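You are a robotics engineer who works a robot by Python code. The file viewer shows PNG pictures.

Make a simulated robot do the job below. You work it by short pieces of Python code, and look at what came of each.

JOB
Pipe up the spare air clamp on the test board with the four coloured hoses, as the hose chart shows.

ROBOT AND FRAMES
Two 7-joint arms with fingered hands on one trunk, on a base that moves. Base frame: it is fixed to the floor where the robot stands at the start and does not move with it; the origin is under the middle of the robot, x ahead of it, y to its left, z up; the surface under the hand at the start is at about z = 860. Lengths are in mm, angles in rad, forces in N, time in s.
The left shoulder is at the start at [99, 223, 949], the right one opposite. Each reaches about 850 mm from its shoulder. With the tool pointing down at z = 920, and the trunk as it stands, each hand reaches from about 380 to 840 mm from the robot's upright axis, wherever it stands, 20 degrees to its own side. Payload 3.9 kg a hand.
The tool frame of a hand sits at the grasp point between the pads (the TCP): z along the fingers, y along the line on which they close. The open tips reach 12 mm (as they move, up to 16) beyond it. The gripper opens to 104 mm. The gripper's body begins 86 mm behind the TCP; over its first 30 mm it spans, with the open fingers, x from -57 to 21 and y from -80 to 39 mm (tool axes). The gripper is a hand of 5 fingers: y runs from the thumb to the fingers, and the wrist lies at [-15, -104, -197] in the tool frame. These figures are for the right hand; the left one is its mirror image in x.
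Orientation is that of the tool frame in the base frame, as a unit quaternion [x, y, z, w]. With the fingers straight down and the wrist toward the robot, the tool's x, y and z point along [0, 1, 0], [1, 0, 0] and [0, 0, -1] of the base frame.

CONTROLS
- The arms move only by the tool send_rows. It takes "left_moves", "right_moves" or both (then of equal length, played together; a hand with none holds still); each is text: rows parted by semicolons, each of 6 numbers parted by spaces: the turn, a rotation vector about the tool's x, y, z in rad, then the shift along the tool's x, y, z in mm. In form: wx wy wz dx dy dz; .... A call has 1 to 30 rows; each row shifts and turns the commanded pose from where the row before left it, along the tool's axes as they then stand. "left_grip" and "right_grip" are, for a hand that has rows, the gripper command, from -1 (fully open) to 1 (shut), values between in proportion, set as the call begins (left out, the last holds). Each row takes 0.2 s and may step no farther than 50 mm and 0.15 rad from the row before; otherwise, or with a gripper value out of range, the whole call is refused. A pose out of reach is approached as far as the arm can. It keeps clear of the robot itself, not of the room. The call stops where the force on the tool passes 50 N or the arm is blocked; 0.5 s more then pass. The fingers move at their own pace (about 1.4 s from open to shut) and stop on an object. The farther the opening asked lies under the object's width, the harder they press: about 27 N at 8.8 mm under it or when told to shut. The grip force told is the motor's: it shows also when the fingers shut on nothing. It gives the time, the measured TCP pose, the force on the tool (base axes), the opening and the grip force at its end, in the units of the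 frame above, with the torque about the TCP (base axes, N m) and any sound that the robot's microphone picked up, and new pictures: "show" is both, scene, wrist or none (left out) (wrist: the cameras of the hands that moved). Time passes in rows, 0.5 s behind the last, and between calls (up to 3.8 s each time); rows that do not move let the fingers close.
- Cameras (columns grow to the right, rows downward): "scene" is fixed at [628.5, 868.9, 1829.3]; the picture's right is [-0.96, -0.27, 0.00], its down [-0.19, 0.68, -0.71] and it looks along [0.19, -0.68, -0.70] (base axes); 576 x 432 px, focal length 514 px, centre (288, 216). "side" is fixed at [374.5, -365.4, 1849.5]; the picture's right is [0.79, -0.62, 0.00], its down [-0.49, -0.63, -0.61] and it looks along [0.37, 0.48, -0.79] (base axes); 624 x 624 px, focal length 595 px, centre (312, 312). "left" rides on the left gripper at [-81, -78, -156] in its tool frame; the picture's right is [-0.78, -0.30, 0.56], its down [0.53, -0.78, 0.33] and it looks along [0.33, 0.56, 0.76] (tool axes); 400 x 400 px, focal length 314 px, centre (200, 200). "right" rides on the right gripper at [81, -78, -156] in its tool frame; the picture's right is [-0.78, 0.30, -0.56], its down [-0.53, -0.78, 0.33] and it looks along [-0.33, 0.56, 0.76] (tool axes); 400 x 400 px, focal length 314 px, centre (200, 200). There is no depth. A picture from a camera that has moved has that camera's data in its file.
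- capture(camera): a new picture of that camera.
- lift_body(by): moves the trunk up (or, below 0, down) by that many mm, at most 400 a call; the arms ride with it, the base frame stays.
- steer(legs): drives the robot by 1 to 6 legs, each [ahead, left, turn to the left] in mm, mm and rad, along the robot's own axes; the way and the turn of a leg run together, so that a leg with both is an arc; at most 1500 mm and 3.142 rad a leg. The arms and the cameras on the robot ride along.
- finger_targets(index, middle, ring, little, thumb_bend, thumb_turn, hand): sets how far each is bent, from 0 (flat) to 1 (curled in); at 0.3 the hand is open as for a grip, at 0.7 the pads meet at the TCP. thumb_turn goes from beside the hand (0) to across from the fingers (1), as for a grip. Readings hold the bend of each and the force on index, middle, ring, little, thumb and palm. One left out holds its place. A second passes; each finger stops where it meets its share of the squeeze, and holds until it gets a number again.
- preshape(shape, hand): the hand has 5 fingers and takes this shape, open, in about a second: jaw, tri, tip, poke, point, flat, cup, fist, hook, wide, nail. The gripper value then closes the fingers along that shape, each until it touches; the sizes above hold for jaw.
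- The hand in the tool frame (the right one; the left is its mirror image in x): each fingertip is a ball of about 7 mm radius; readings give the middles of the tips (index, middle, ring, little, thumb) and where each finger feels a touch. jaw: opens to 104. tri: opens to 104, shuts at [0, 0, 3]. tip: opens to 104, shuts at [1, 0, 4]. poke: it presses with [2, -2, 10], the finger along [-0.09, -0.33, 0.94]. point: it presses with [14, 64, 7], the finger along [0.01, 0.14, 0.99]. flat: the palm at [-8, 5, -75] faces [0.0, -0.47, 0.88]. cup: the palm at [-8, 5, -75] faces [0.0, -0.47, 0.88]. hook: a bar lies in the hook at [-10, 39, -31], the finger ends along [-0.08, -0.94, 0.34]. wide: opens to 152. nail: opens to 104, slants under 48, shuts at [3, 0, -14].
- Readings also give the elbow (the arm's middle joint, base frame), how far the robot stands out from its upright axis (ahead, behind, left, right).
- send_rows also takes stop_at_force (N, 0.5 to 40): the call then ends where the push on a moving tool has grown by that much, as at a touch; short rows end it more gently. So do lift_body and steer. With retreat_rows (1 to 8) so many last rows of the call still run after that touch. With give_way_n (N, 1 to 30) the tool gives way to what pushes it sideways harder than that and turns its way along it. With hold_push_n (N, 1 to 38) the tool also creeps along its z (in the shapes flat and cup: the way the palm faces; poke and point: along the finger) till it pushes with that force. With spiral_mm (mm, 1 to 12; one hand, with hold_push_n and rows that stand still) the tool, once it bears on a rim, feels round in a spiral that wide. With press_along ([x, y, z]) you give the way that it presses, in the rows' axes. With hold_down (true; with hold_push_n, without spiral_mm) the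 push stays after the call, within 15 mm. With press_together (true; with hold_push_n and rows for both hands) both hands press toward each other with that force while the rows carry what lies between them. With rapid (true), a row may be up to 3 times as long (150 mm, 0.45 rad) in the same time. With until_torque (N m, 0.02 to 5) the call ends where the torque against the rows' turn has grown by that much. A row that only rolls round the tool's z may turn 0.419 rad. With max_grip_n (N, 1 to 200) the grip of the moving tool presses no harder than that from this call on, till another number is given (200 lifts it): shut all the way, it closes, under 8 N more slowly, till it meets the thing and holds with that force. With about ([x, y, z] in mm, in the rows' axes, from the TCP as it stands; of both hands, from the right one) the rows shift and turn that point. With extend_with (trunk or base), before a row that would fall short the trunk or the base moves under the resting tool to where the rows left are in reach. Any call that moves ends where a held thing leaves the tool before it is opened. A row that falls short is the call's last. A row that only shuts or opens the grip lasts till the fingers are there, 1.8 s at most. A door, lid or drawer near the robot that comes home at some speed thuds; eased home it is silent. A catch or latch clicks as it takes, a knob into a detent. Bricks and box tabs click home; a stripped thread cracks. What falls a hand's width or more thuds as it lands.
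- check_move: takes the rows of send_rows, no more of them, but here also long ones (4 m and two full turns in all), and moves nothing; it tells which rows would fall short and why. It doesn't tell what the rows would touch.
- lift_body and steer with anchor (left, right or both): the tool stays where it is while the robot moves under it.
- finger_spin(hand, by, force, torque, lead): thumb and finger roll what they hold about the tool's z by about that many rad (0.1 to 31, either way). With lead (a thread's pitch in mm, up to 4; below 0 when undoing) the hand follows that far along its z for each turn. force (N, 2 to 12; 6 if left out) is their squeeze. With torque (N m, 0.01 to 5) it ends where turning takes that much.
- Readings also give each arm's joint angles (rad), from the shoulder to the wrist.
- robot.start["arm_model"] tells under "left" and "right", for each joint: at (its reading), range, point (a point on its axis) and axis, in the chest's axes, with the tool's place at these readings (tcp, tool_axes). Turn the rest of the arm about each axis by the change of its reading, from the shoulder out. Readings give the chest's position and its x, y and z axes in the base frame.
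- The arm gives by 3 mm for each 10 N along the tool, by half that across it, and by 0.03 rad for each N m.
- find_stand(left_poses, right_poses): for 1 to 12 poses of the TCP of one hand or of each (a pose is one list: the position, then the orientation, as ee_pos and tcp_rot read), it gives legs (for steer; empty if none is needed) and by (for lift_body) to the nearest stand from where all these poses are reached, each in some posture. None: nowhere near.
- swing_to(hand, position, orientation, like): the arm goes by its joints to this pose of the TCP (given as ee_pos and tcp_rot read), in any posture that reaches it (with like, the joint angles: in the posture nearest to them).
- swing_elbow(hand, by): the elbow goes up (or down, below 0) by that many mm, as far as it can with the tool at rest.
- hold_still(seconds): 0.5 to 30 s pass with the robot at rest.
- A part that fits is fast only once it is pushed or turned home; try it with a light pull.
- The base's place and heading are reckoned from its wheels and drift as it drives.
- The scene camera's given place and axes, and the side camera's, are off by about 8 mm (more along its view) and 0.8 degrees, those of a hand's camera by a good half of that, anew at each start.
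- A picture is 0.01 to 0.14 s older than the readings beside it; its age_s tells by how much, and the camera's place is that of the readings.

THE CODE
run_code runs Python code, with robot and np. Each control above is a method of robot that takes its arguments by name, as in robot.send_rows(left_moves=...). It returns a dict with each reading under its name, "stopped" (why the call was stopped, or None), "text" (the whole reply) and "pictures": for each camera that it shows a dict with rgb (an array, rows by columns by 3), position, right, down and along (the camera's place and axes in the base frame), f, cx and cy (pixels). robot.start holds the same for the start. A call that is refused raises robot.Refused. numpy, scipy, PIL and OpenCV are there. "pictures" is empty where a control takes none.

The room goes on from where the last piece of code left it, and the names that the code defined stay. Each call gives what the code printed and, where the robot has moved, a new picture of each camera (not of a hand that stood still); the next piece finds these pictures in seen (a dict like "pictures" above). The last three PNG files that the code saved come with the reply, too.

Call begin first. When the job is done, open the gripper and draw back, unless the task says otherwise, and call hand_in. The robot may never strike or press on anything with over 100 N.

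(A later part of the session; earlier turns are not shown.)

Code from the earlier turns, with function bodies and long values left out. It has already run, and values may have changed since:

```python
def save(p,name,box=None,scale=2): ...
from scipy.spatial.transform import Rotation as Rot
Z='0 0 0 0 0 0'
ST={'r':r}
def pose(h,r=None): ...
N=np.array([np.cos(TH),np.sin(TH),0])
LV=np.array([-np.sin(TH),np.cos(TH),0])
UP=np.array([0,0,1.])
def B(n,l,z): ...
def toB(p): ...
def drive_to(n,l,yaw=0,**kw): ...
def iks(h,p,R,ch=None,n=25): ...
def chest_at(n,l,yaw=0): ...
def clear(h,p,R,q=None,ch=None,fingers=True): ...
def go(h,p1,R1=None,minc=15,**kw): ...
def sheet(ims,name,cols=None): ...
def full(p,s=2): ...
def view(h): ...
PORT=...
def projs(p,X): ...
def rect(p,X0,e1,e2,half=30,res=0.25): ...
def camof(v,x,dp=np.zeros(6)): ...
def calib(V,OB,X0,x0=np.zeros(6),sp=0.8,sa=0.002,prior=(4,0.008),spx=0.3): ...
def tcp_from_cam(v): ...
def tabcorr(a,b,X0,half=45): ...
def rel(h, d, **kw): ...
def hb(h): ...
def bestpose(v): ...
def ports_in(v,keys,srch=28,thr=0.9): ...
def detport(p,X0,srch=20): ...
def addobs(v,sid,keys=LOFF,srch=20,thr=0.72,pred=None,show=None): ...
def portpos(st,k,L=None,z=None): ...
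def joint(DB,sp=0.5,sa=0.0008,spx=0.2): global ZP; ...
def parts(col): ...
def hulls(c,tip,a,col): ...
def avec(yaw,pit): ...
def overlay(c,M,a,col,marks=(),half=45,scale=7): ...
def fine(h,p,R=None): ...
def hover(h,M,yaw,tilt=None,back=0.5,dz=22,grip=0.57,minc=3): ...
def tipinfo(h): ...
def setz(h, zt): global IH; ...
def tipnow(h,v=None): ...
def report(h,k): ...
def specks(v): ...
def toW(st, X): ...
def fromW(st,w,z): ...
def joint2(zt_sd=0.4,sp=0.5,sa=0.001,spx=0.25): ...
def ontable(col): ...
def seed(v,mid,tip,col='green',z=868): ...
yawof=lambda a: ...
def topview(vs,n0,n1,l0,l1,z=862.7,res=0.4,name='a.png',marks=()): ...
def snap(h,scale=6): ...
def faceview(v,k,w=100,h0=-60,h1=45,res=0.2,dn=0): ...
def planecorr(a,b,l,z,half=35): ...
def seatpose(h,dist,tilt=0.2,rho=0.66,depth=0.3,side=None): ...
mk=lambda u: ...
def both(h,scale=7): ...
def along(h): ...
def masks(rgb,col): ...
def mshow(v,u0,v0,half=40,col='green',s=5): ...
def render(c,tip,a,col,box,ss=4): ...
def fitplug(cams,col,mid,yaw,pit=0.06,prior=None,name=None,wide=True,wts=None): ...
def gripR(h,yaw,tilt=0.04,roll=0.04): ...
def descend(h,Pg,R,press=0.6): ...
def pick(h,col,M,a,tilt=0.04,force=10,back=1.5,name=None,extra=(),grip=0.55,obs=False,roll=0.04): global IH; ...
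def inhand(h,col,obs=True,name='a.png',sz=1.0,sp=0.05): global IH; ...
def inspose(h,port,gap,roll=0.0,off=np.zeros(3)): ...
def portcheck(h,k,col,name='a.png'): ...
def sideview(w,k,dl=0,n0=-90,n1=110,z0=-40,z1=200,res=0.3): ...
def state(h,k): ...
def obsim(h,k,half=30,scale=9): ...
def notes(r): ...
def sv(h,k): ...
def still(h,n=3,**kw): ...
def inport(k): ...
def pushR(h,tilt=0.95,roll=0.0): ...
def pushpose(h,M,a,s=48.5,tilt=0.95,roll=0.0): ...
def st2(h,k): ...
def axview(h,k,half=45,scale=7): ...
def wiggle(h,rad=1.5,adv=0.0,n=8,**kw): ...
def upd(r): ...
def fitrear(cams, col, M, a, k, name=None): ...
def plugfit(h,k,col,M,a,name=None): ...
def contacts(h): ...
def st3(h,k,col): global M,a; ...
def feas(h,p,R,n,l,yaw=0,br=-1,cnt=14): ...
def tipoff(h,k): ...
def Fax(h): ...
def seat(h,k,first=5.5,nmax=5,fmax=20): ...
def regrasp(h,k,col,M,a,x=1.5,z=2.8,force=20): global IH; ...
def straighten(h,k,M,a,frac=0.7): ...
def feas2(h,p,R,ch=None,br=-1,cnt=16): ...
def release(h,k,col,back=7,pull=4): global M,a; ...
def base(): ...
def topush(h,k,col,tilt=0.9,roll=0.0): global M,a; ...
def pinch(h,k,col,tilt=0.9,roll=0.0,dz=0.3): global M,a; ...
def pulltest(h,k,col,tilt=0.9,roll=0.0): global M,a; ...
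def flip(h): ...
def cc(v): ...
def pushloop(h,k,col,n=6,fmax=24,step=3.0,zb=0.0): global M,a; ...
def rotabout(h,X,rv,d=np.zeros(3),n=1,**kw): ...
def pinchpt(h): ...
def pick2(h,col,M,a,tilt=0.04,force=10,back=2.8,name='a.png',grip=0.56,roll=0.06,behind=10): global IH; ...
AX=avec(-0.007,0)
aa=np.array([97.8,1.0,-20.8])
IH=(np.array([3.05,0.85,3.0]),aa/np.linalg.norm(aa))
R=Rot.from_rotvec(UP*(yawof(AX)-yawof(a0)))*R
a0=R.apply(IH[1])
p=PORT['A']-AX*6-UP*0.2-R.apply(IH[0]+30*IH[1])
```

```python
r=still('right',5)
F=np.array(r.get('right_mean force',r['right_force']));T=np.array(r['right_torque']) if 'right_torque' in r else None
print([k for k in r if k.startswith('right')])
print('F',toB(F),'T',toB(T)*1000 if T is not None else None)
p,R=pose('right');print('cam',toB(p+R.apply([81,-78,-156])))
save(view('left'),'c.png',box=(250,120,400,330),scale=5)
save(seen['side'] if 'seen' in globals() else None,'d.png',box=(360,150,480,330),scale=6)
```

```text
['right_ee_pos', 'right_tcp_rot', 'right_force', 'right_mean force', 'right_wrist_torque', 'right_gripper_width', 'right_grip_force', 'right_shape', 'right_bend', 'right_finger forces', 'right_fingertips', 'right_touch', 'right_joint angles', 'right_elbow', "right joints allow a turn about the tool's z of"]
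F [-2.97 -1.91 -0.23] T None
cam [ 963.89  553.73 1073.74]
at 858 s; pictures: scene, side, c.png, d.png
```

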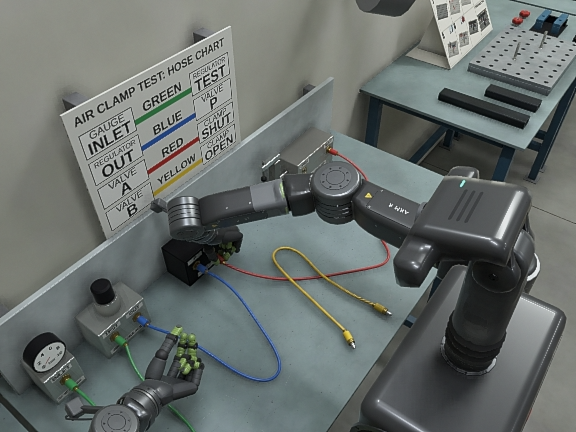

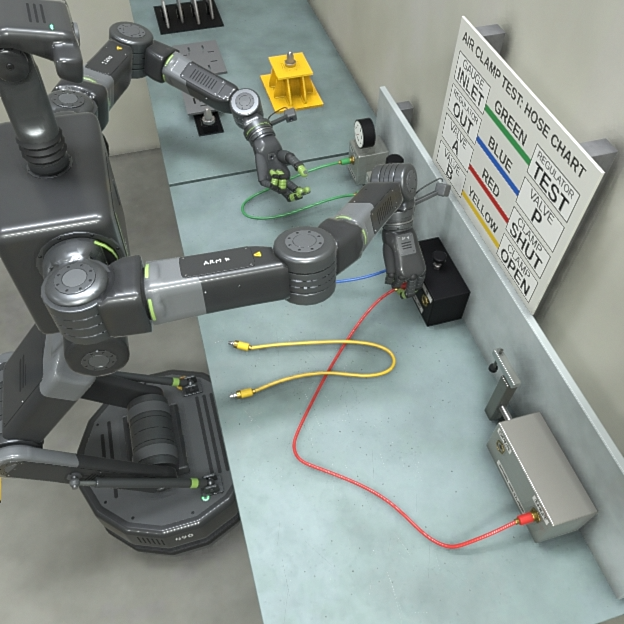

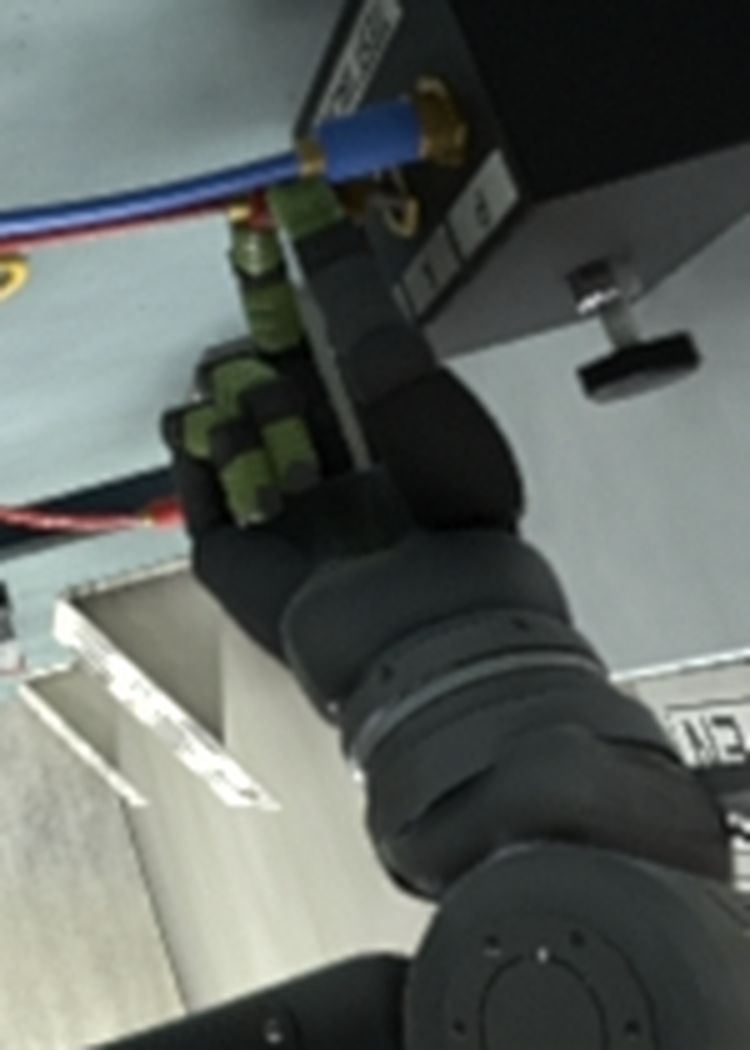

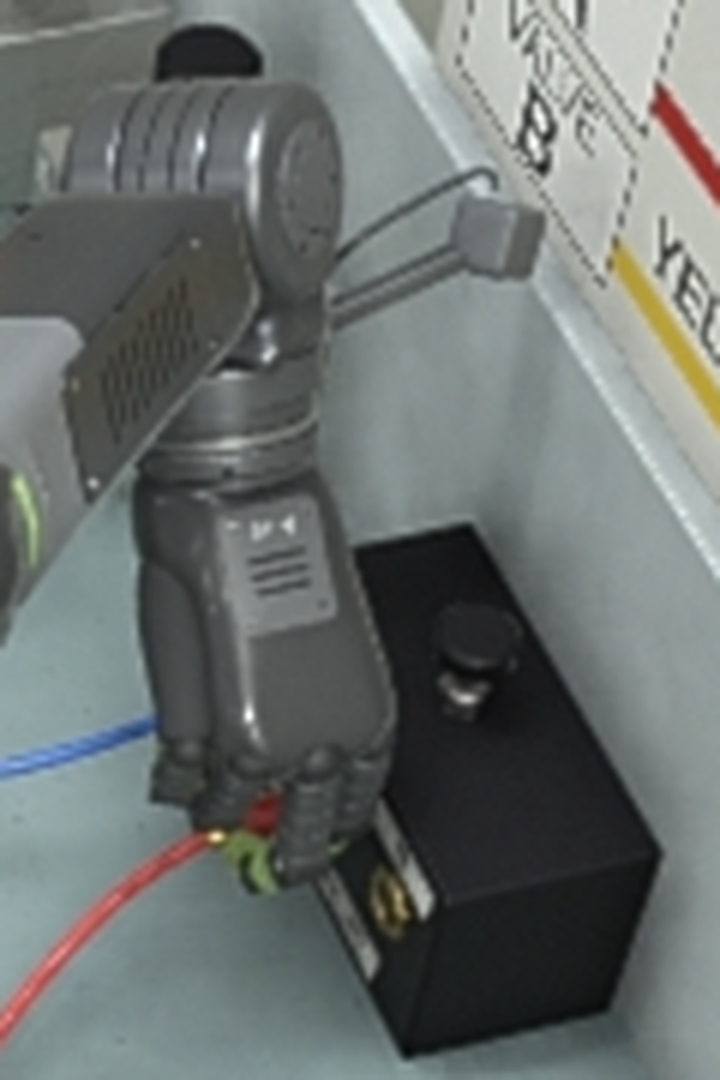

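```python
print('T',toB(np.array(ST['r']['right_wrist_torque']))*1000)
for d in (AX*1.5-LV*1.0+UP*2.0, AX*2+UP*1.6, AX*2+UP*1.2):
    r=rel('right',d,step=1.0); state('right','A');print('T',toB(np.array(ST['r']['right_wrist_torque']))*1000)
    if Fax('right')>6.5: break
portcheck('right','A','red',name='b.png')
```

```text
T [-29.7  -33.43 -10.  ]
tip-port [ 3.28 -0.43  1.38] F [-4.73 -1.36 -2.3 ] []
t 858.9 w 7.7 gf 9.7 ff [5.2 4.9 8.3] tips [  9.2  12.6   3.9  -9.1  10.9   3.9   0.4 -13.5   2.7] touch [[9.5, 7.9, 3.8], [-8.1, 7.3, 5.3], [-0.4, -7.0, 3.4]]
T [-11.15  27.85 -20.  ]
tip-port [ 3.91 -0.76  2.28] F [-8.02 -0.95 -2.4 ] []
t 859.6 w 7.7 gf 10.7 ff [5.5 5.5 8.2] tips [  9.   13.1   4.   -9.1  10.9   3.9   0.4 -13.5   2.7] touch [[10.8, 8.3, 3.6], [-8.6, 6.8, 4.8], [-0.7, -7.7, 3.5]]
T [ -5.58  40.85 -20.  ]
tip-port [ 3.67 -0.51  2.18] axis [56.43 -0.17  9.94]
at 860 s; pictures: scene, side, b.png
```

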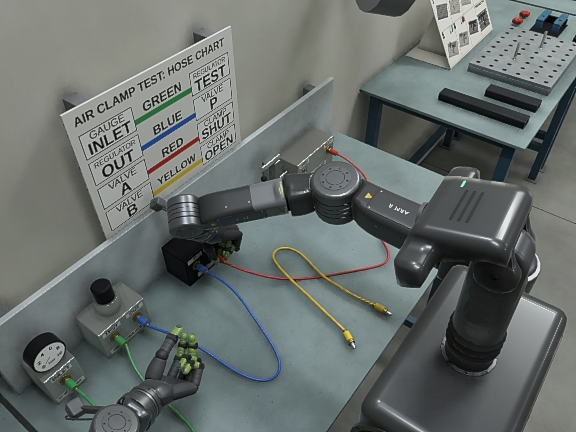

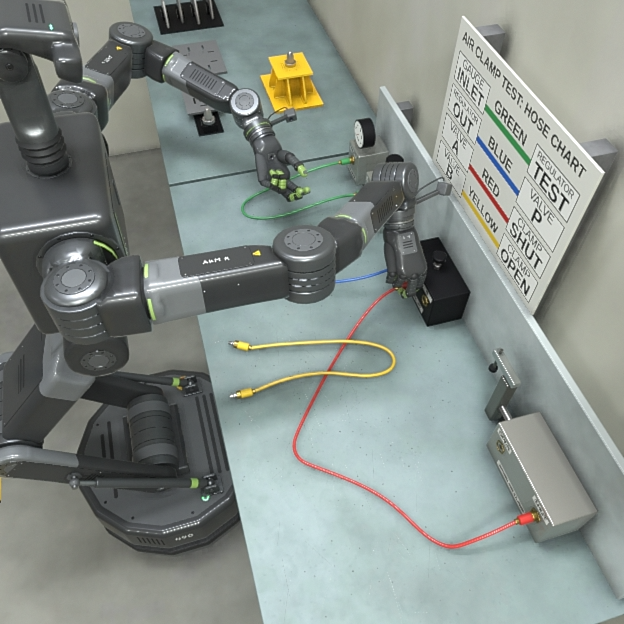

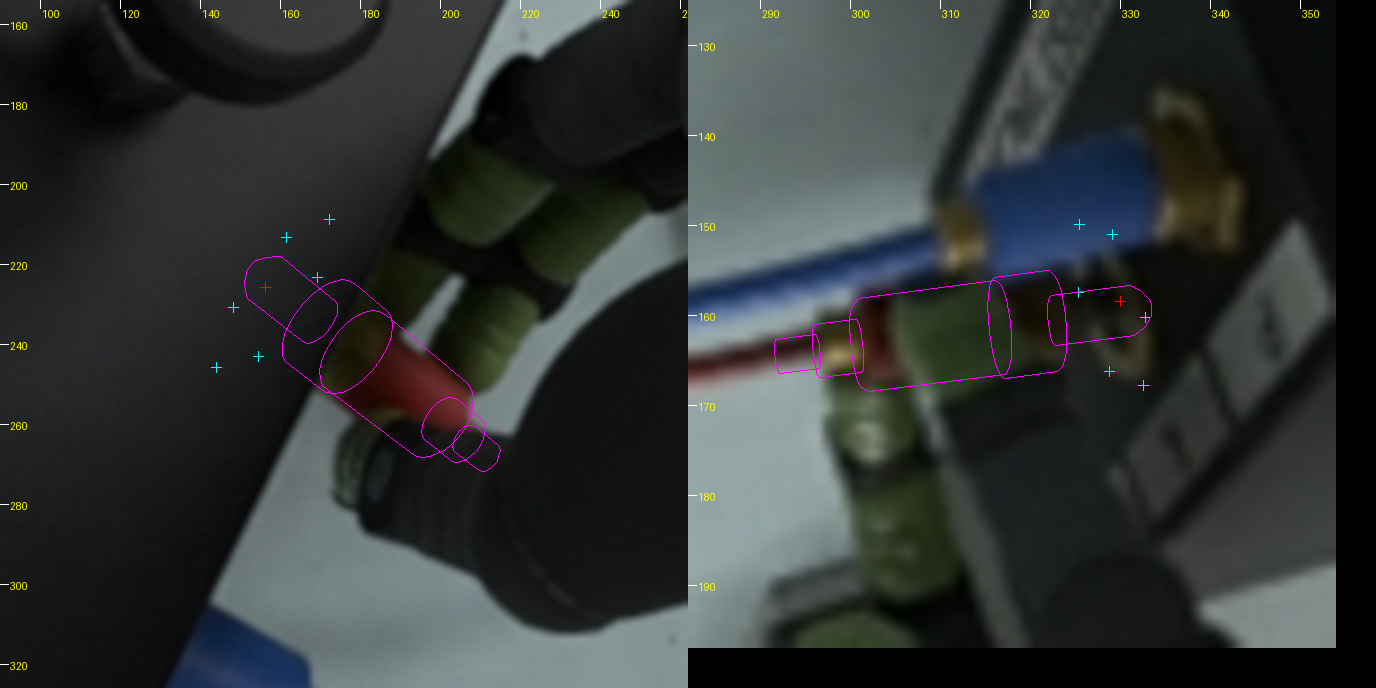

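```python
r=rel('right',-AX*2.5,step=1.3,max_grip_n=6); state('right','A')
for d in (UP*2.0, UP*1.8):
    r=rel('right',d,step=1.0); state('right','A');print('T',toB(np.array(ST['r']['right_wrist_torque']))*1000)
portcheck('right','A','red',name='b.png')
```

```text
tip-port [ 3.72 -0.81  2.53] F [-3.75 -1.93 -2.9 ] []
t 860.2 w 8.9 gf 6.7 ff [4.4 3.8 5.7] tips [  8.5  12.    3.2  -9.1  10.9   3.9   0.4 -13.5   2.7] touch [[10.9, 7.8, 3.5], [-8.0, 5.9, 5.3], [-0.1, -6.8, 3.8]]
tip-port [ 4.07 -1.4   7.05] F [-2.41  0.11 -0.8 ] []
t 861.0 w 10.0 gf 5.7 ff [2.7 2.7 4.3] tips [  9.5  12.7   3.7  -9.1  10.9   3.9   1.3 -13.5   3. ] touch [[9.7, 8.3, 3.7], [-8.5, 5.9, 5.5], [1.5, -6.7, 4.2]]
T [0. 0. 0.]
tip-port [ 4.16 -0.93  8.13] F [-1.67 -1.75 -1.7 ] []
t 861.7 w 10.1 gf 6.1 ff [2.6 2.8 4.2] tips [  9.7  11.1   3.   -9.1  10.9   3.9   0.8 -13.3   2.7] touch [[10.0, 8.3, 3.3], [-9.2, 5.7, 5.1], [0.0, -7.3, 4.8]]
T [  1.85  22.28 -40.  ]
tip-port [ 4.19 -0.38  8.08] axis [56.37 -0.15 10.3 ]
at 862 s; pictures: scene, right, side, b.png
```

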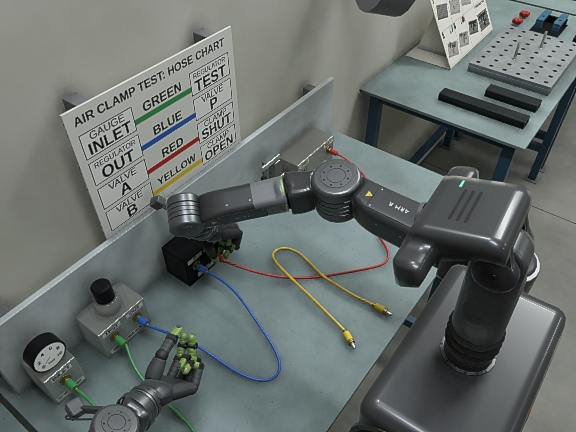

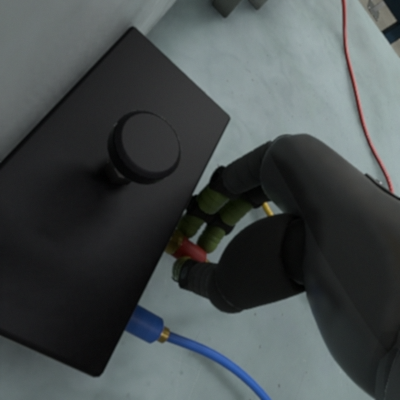

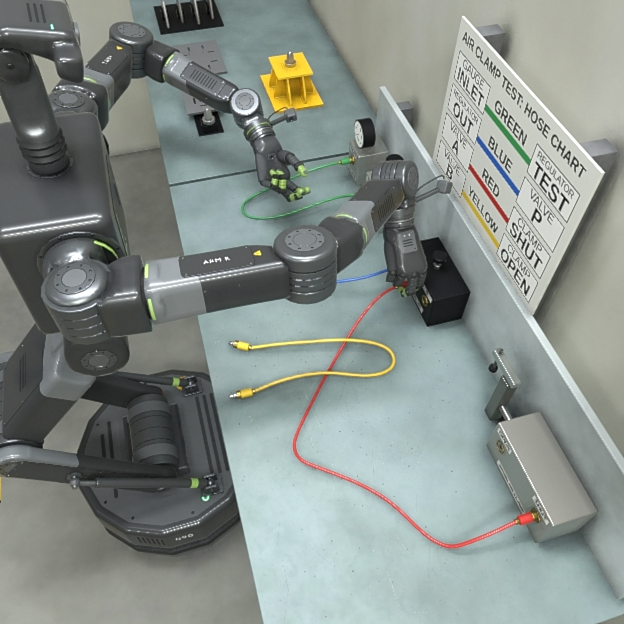

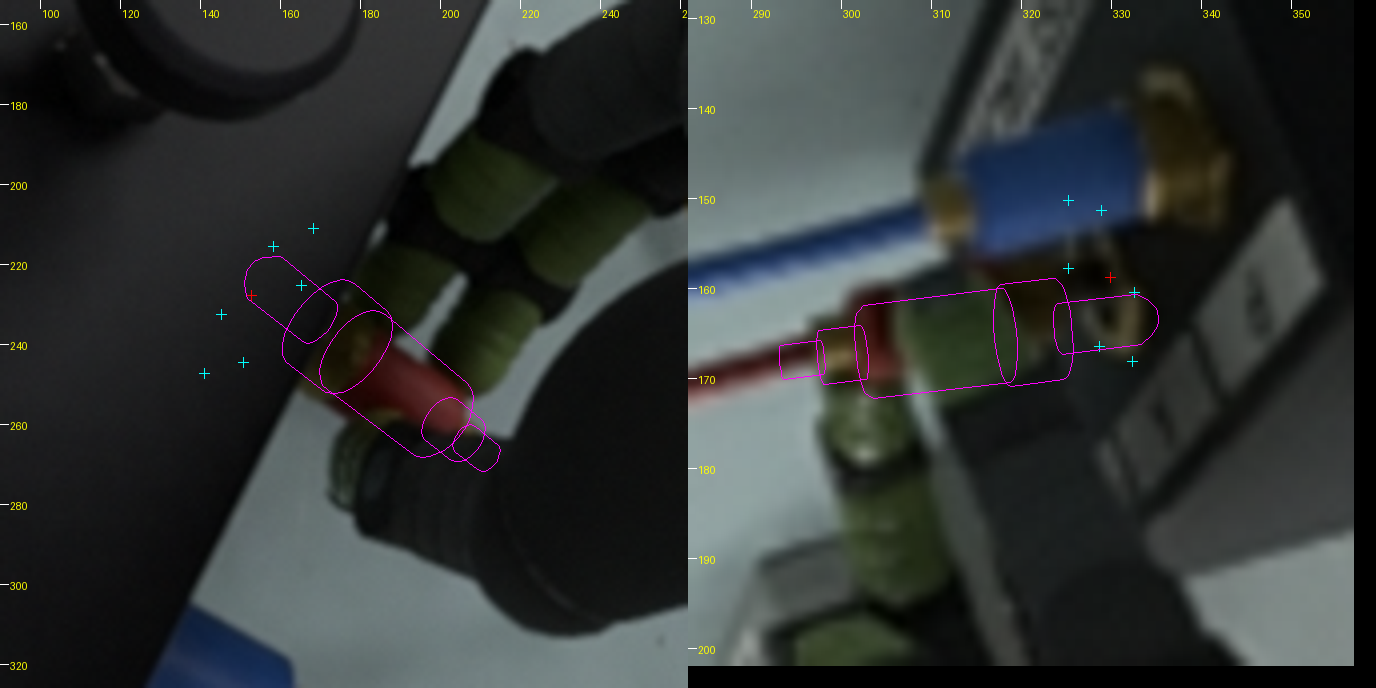

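```python
r=rel('right',AX*3-UP*0.5-LV*0.4,step=1.0,max_grip_n=10); state('right','A')
for i in range(2):
    if Fax('right')>5.5: break
    r=rel('right',AX*2.5,step=1.0); state('right','A')
portcheck('right','A','red',name='b.png')
```

```text
STOPPED stopped in row 4 (right hand): the held thing left the tool; the commanded pose is now the measured one
tip-port [ 6.15 -1.43  8.85] F [-2.34 -1.69  0.3 ] []
t 863.3 w 6.2 gf 4.4 ff [2.3 0.1 0.1] tips [ 7.8  9.5  2.6 -9.   6.5  2.9  0.4 -3.9  0.4] touch [[9.9, 5.6, 7.0]]
tip-port [ 8.91 -1.84  9.23] F [-2.   -1.99  2.6 ] []
t 864.4 w 6.2 gf 5.0 ff [3.2 0.  0.5] tips [ 7.8  9.5  2.6 -9.   6.5  2.9  0.4 -3.9  0.4] touch [[9.3, 6.1, 7.1], [0.3, -0.4, 4.6]]
tip-port [10.94 -2.82  8.42] F [-4.12 -1.54  3.  ] []
t 865.3 w 6.2 gf 5.3 ff [3.1 0.  2.2] tips [ 7.8  9.5  2.6 -9.   6.5  2.9  0.2 -4.   0.8] touch [[9.9, 3.8, 6.1], [1.5, -3.7, 7.8]]
tip-port [11.14 -2.94  7.8 ] axis [56.36 -0.05 10.33]
at 865 s; pictures: scene, right, side, b.png
```

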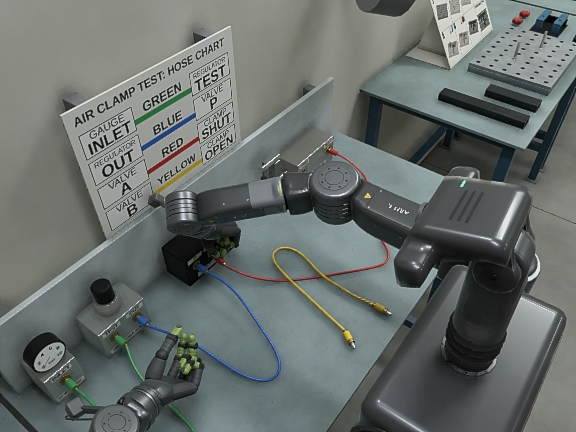

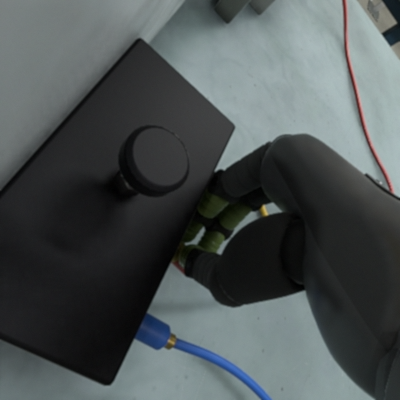

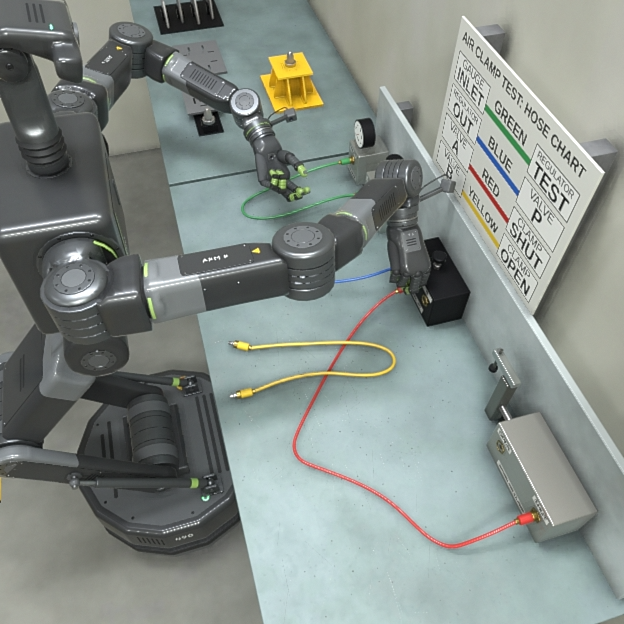

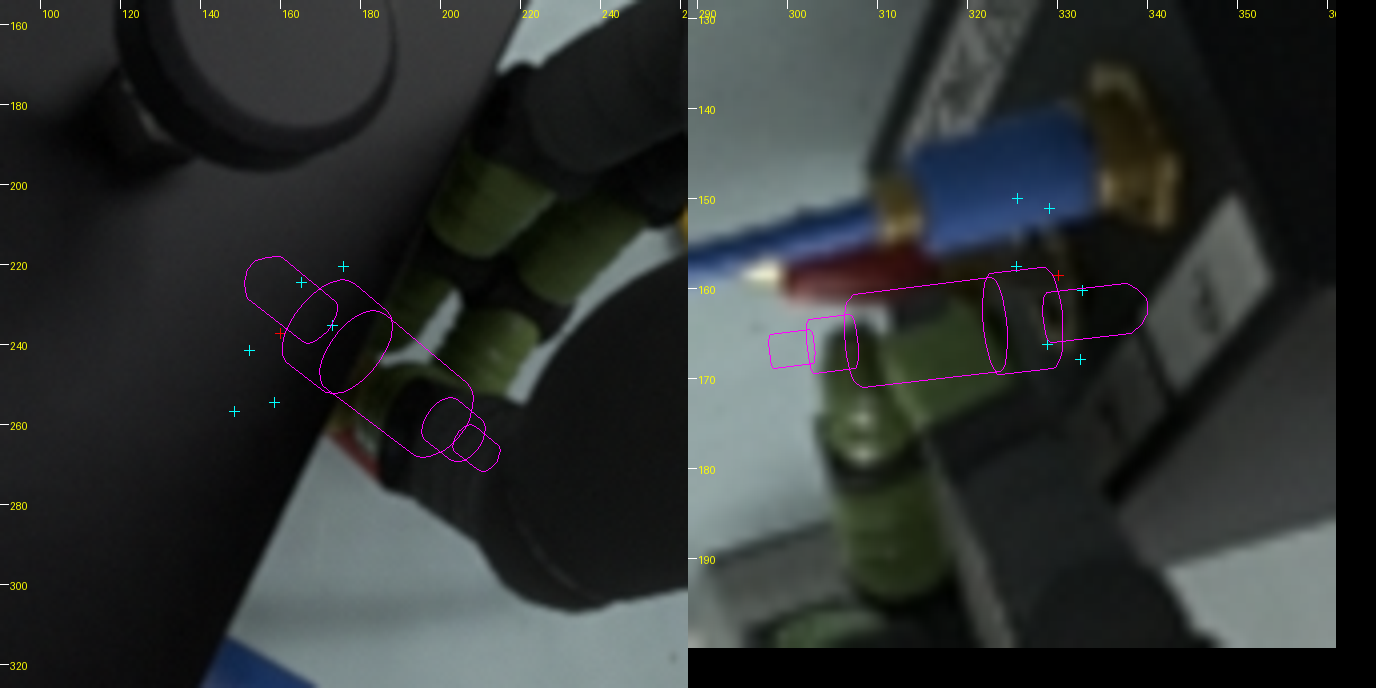

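```python
rel('right',UP*5,step=2.5)
upd(robot.send_rows(right_moves=';'.join([Z]*2),right_grip=0.55))
rel('right',-AX*22+UP*6,step=8)
a=avec(0,0.15);M=PORT['A']+a*(4.5-30)
M,a=plugfit('right','A','red',M,a,'a.png');hb('right')
```

```text
STOPPED stopped in row 2 (right hand): the held thing left the tool; the commanded pose is now the measured one
depth -54.0 yaw 21.9 pitch 83.3 mouth 0.0 0.0 ferrule-port [ -10.93   -4.31 -100.28] balls-ferrule [-22.74 -14.42 108.94] [-31.95  24.12 115.  ]
right B [867.48 487.14 930.6 ] F [-0.63 -0.04  0.5 ] w 24.2 gf 0.0 ff [0.0, 0.0, 0.1, 0.0, 0.1, 0.0] []
at 869 s; pictures: scene, right, side, a.png
```

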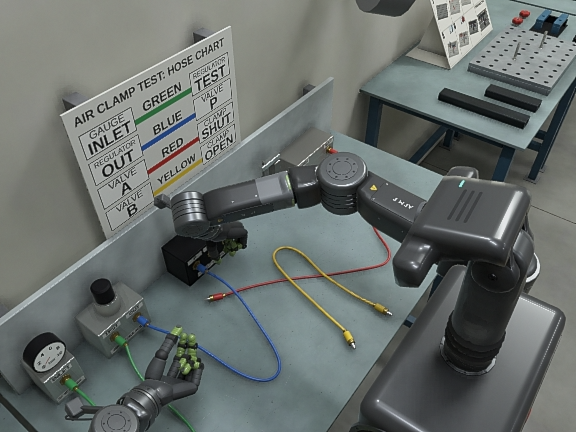

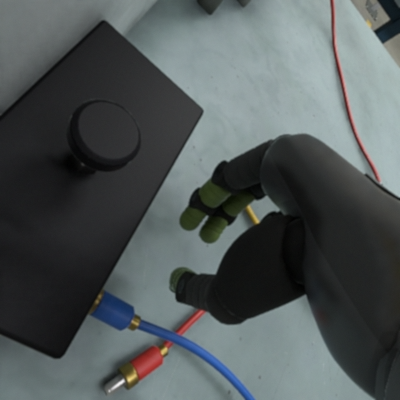

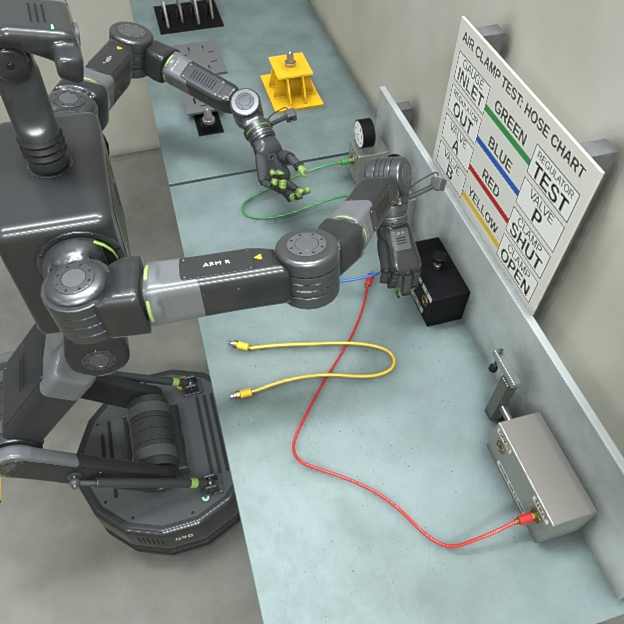

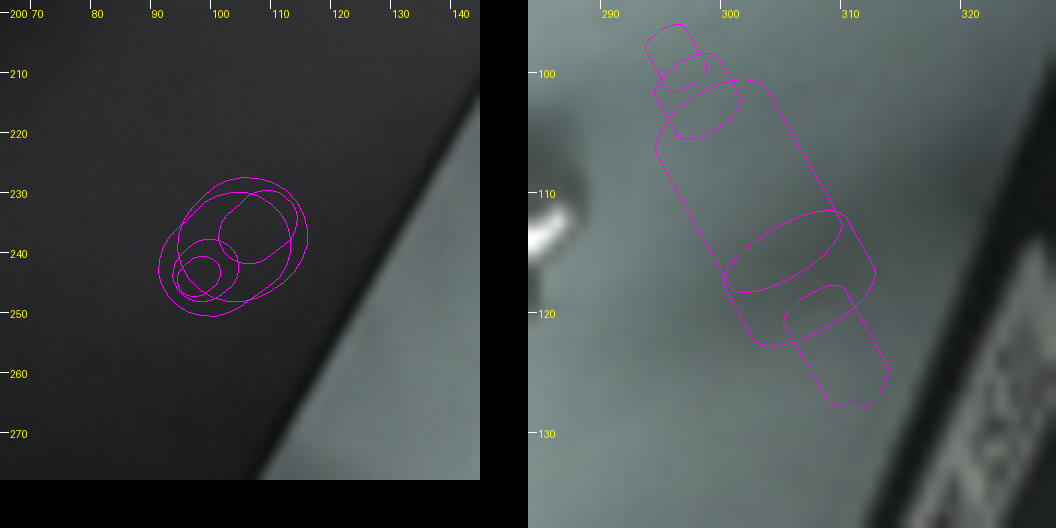

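```python
rel('right',-AX*30+UP*50,step=25)
go('left',B(680,1080,1085),gripR('left',np.radians(-40),0.1))
go('right',B(720,430,1020),gripR('right',np.radians(0),0.0))
def simpath(h,wps,n,l,yw=0,br=1):
    ch=chest_at(n,l,yw)
    for (a_,b_,z,y) in wps:
        s=[x for x in iks(h,B(a_,b_,z),gripR(h,np.radians(y)).as_matrix(),ch,16) if x[1][5]*br>0]
        print((a_,b_,z,y),(round(float(s[0][0]),2),s[0][1].round(2)) if s else None)
for n,l in [(110,480),(150,400)]:
    print(n,l);simpath('right',[(508,358,872,-170),(530,300,910,-140),(580,220,920,-100),(650,160,920,-60),(700,130,920,-25)],n,l)
```

```text
110 480
(508, 358, 872, -170) (0.77, array([ 1.23,  0.83, -1.4 ,  1.74, -1.25,  1.11,  2.15]))
(530, 300, 910, -140) (0.6, array([ 1.71,  0.71, -1.96,  1.45, -0.74,  1.36,  1.4 ]))
(580, 220, 920, -100) (0.07, array([ 1.79, -0.33,  2.24,  1.01,  0.81,  1.82, -0.31]))
(650, 160, 920, -60) (0.14, array([ 1.56, -0.26,  1.74,  0.63,  0.9 ,  1.84, -0.9 ]))
(700, 130, 920, -25) (0.18, array([ 1.76,  0.27, -2.38,  0.73, -1.39,  1.65, -0.78]))
150 400
(508, 358, 872, -170) (0.55, array([ 0.96,  0.63, -1.1 ,  1.88, -1.59,  1.25,  2.45]))
(530, 300, 910, -140) (0.7, array([ 1.52,  0.66, -1.67,  1.63, -0.96,  1.31,  1.72]))
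(580, 220, 920, -100) (0.12, array([ 1.53,  0.51, -1.64,  1.26, -1.06,  1.88,  0.99]))
(650, 160, 920, -60) (0.05, array([ 1.88,  0.18, -2.52,  0.98, -0.84,  1.75, -0.05]))
(700, 130, 920, -25) (0.07, array([ 1.64,  0.36, -1.87,  1.04, -1.75,  1.93, -0.49]))
at 880 s; pictures: scene, right, left, side
```

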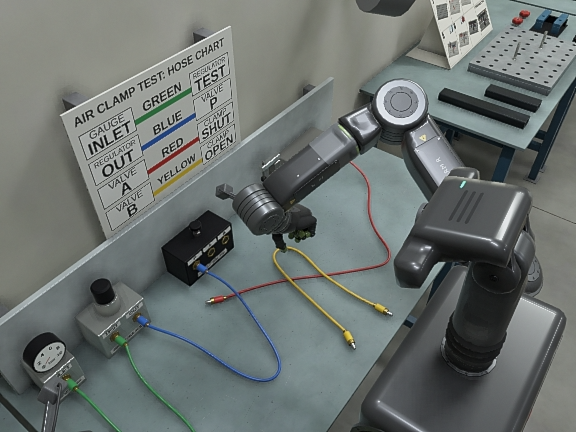

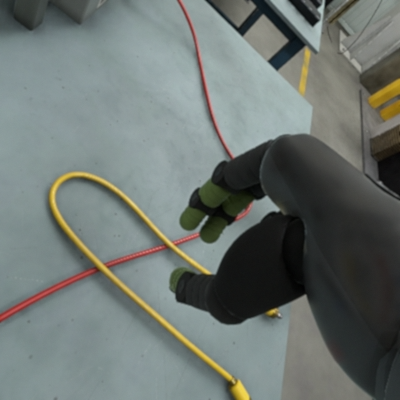

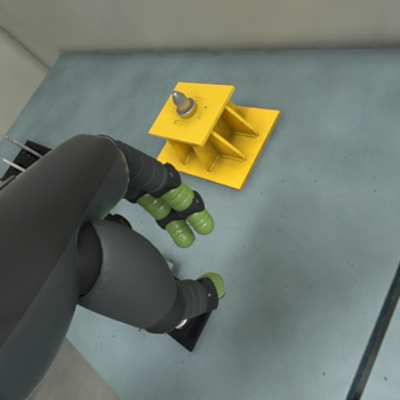

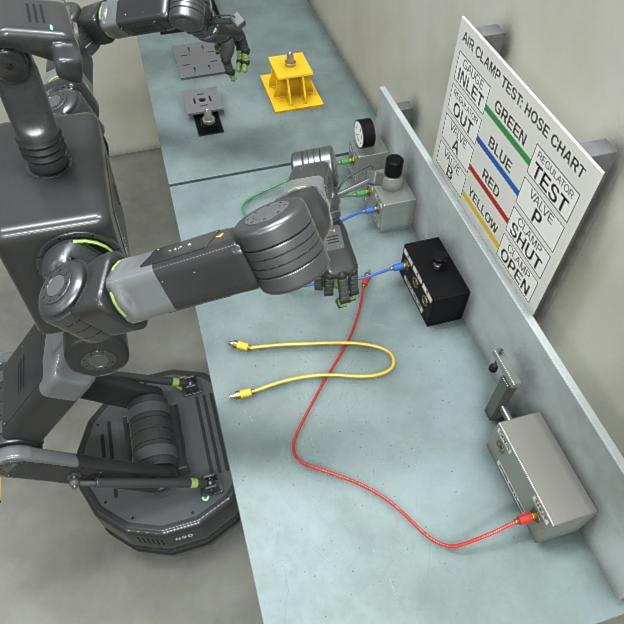

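```python
r=drive_to(145,420,0); print(r['stopped'],base())
go('right',B(560,240,980),gripR('right',np.radians(-60))); print(ST['r']['right_joint angles'])
go('right',B(530,300,960),gripR('right',np.radians(-125))); print(ST['r']['right_joint angles'])
go('right',B(515,358,925),gripR('right',np.radians(-172)),grip=0.55); still('right',1); print(ST['r']['right_joint angles'])
v0=view('right')
topview([v0],440,600,280,520,z=868,res=0.25,name='a.png')
```

```text
None (np.float64(145.15127387270235), np.float64(419.8301891159469), np.float64(-0.002167856839910276))
[1.984, 0.347, -2.166, 1.466, -0.911, 1.833, 0.396]
[1.944, 0.525, -2.159, 1.578, -0.56, 1.335, 1.295]
[2.018, 0.609, -2.3, 1.922, -0.607, 0.562, 1.993]
at 889 s; pictures: scene, right, left, side, a.png
```

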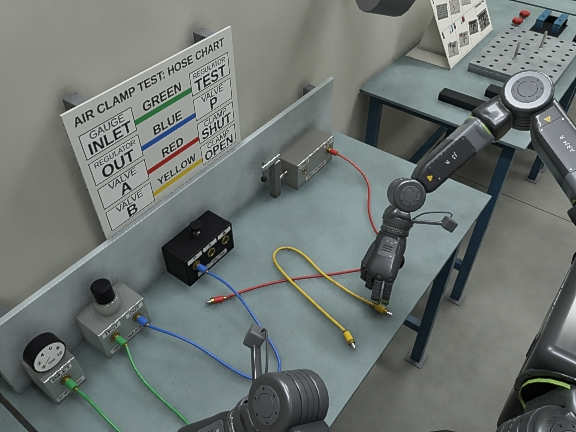

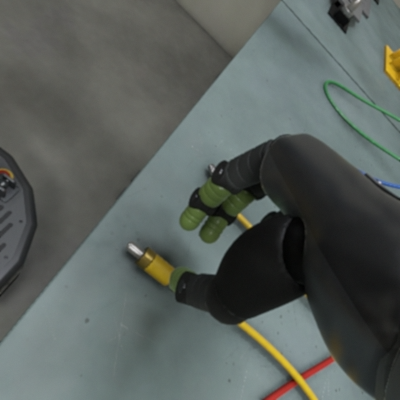

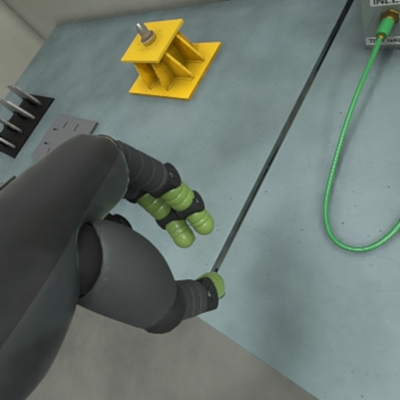

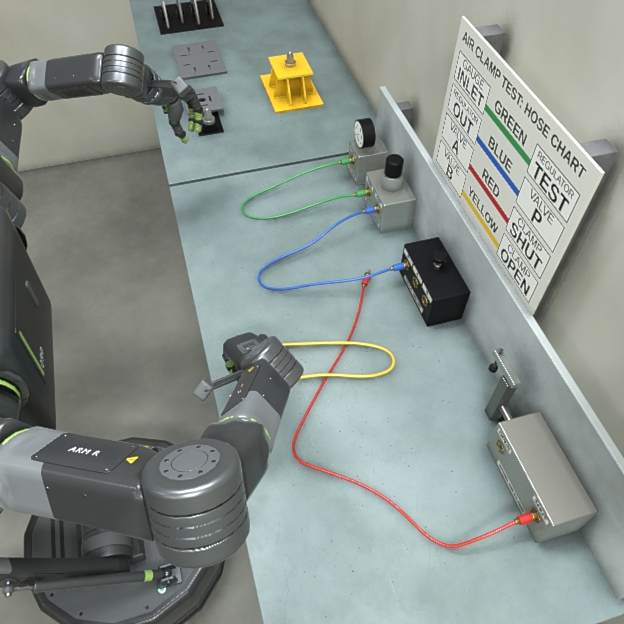

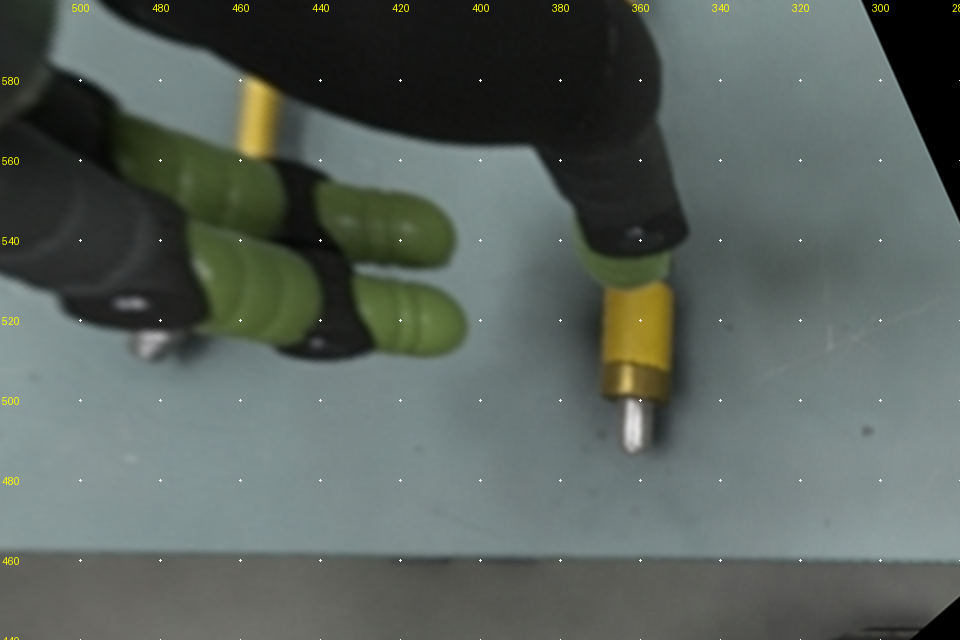

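```python
go('right',B(520,361,897),gripR('right',np.radians(178),0.06,0.06),minc=2); still('right',1)
v0=view('right')
My2,ay2=fitplug([cc(v0)],'yellow',B(517,361,868),np.radians(178),prior=ontable('yellow'),name='a.png')
mshow(v0,165,260,half=45,col='yellow',s=5)
```

```text
fit mid [517.26 362.17 868.02] yaw 181.6 pitch 2.5 tip [487.3  361.34 869.35] cost 99
at 890 s; pictures: scene, right, side, a.png
```

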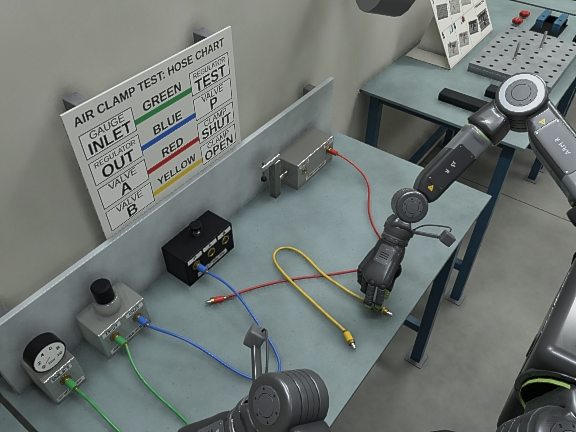

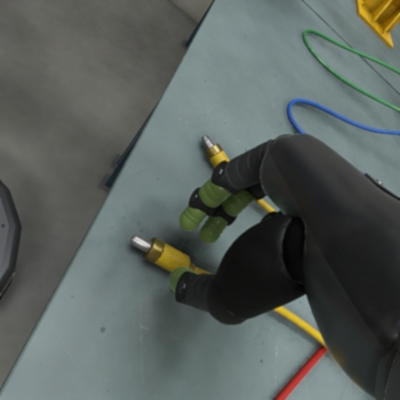

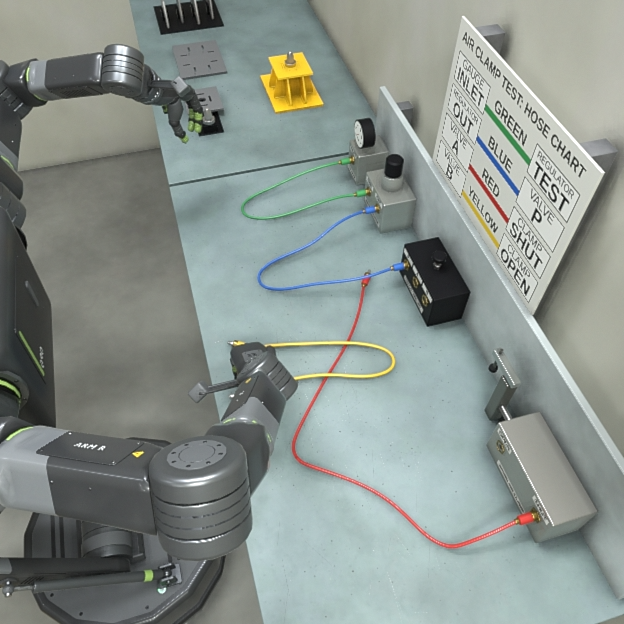

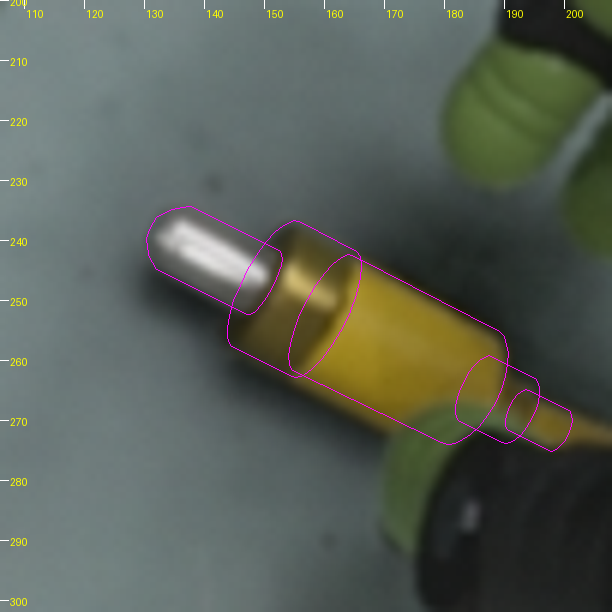

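```python
My2,ay2=pick('right','yellow',My2,ay2,back=3.0,name='a.png',grip=0.56,roll=0.0,tilt=0.05)
```

```text
fit mid [514.95 361.8  868.04] yaw -179.2 pitch 3.5 tip [485.01 361.36 869.89] cost 89
down at [518.21 362.95 872.22] want [517.95 361.84 868.04]
right B [519.38 364.35 872.  ] F [0.82 0.65 2.  ] w 24.1 gf 0.1 ff [0.0, 1.4, 0.0, 0.1, 0.0, 0.0] []
[None, [-13.3, 15.8, 11.8], None, None, None]
t 895.6 w 11.6 gf 9.8 ff [ 4.7  4.9 10.7] tips [  9.5  11.6   3.2  -9.1  11.2   3.3   0.  -12.9   3.1] touch [[10.3, 7.8, 3.8], [-9.7, 6.4, 4.2], [0.1, -9.7, 4.0]]
fit mid [515.   362.69 868.1 ] yaw -180.6 pitch 3.2 tip [485.05 362.98 869.79] cost 58
in tool [2.63 0.24 3.88] [99.97  2.4  -0.92]
at 896 s; pictures: scene, right, side, a.png
```

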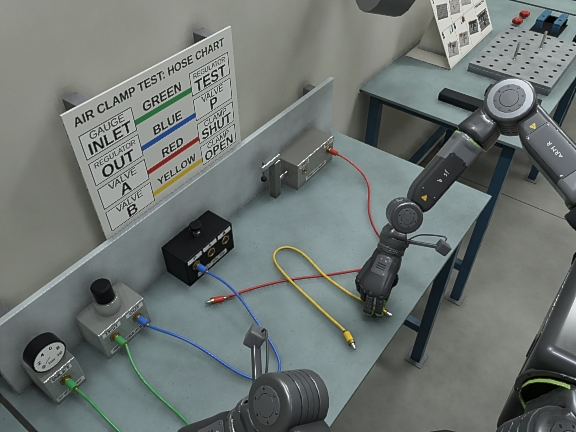

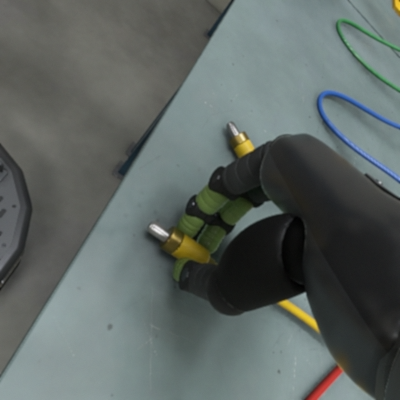

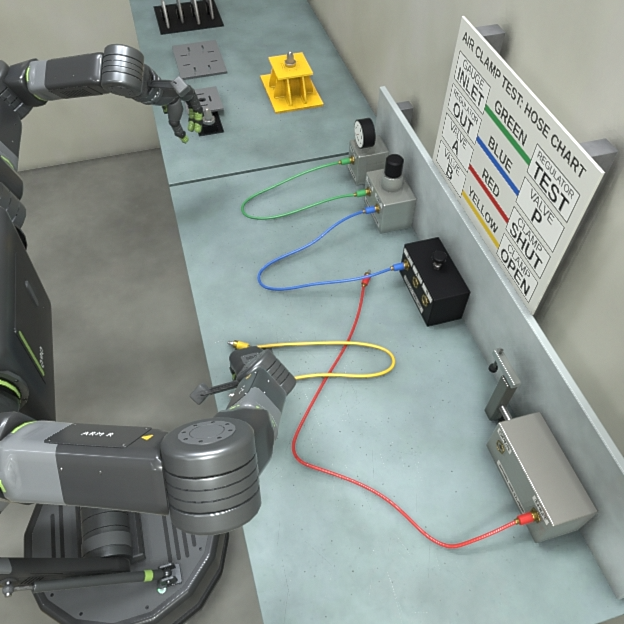

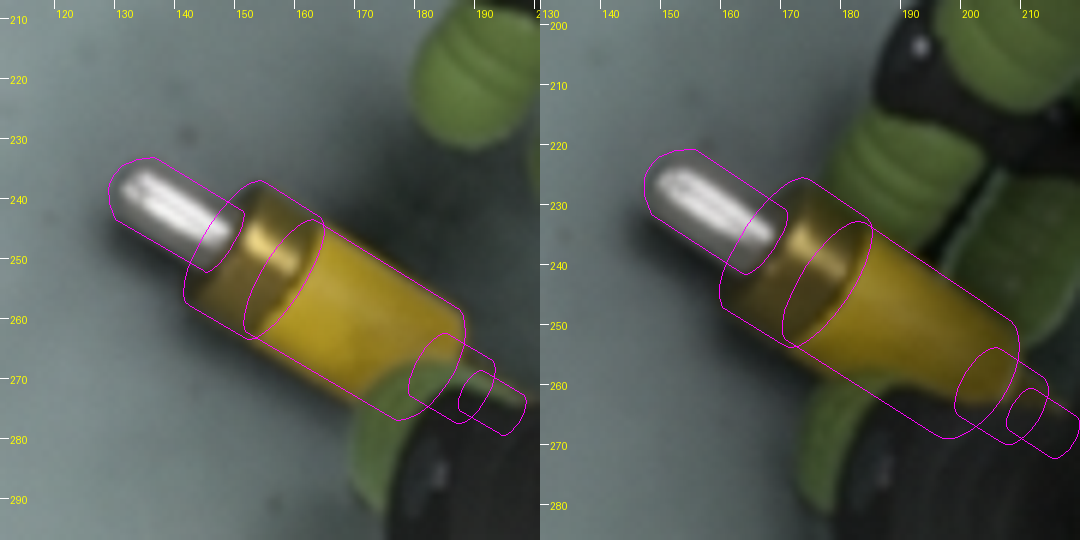

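```python
rel('right',UP*24+N*8,step=12)
for n,l,z,y in [(545,305,915,-142),(570,240,920,-102),(605,190,920,-62),(680,150,920,-25)]:
    r=go('right',B(n,l,z),gripR('right',np.radians(y)),minc=2,step=30,astep=0.13); tipinfo('right');print(ST['r']['right_joint angles'])
    if r['stopped']: break
```

```text
t 898.2 w 11.0 gf 10.0 ff [4.6 4.4 9. ] tips [  9.5  11.6   3.2  -8.9  10.4   3.9   0.  -12.9   3.1] touch [[10.4, 8.9, 3.8], [-8.7, 5.8, 3.5], [0.0, -7.8, 2.8]]
[1.848, 0.588, -2.147, 1.574, -0.588, 1.14, 1.456]
t 899.9 w 11.0 gf 9.8 ff [4.8 4.4 9.1] tips [  9.5  11.6   3.2  -8.6  11.1   2.6   0.  -12.9   3.1] touch [[9.5, 8.1, 4.1], [-9.3, 5.4, 3.1], [-0.1, -7.8, 2.8]]
[1.801, 0.473, -2.112, 1.318, -0.754, 1.648, 0.869]
t 901.5 w 10.0 gf 10.6 ff [4.7 4.5 9.4] tips [  9.5  11.6   3.2  -8.8  11.1   4.4   0.  -12.9   3.1] touch [[9.7, 7.6, 4.5], [-9.0, 6.4, 4.1], [0.0, -7.8, 3.4]]
[1.829, 0.375, -2.19, 1.255, -1.059, 1.822, 0.243]
t 903.0 w 10.0 gf 10.0 ff [4.7 4.7 9.2] tips [  9.5  11.6   3.2  -8.8  11.1   4.4   0.  -12.9   3.1] touch [[10.5, 7.8, 4.1], [-8.4, 6.4, 3.9], [0.1, -7.5, 3.1]]
[1.838, 0.337, -2.241, 1.183, -1.435, 1.737, -0.41]
at 903 s; pictures: scene, right, side
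```

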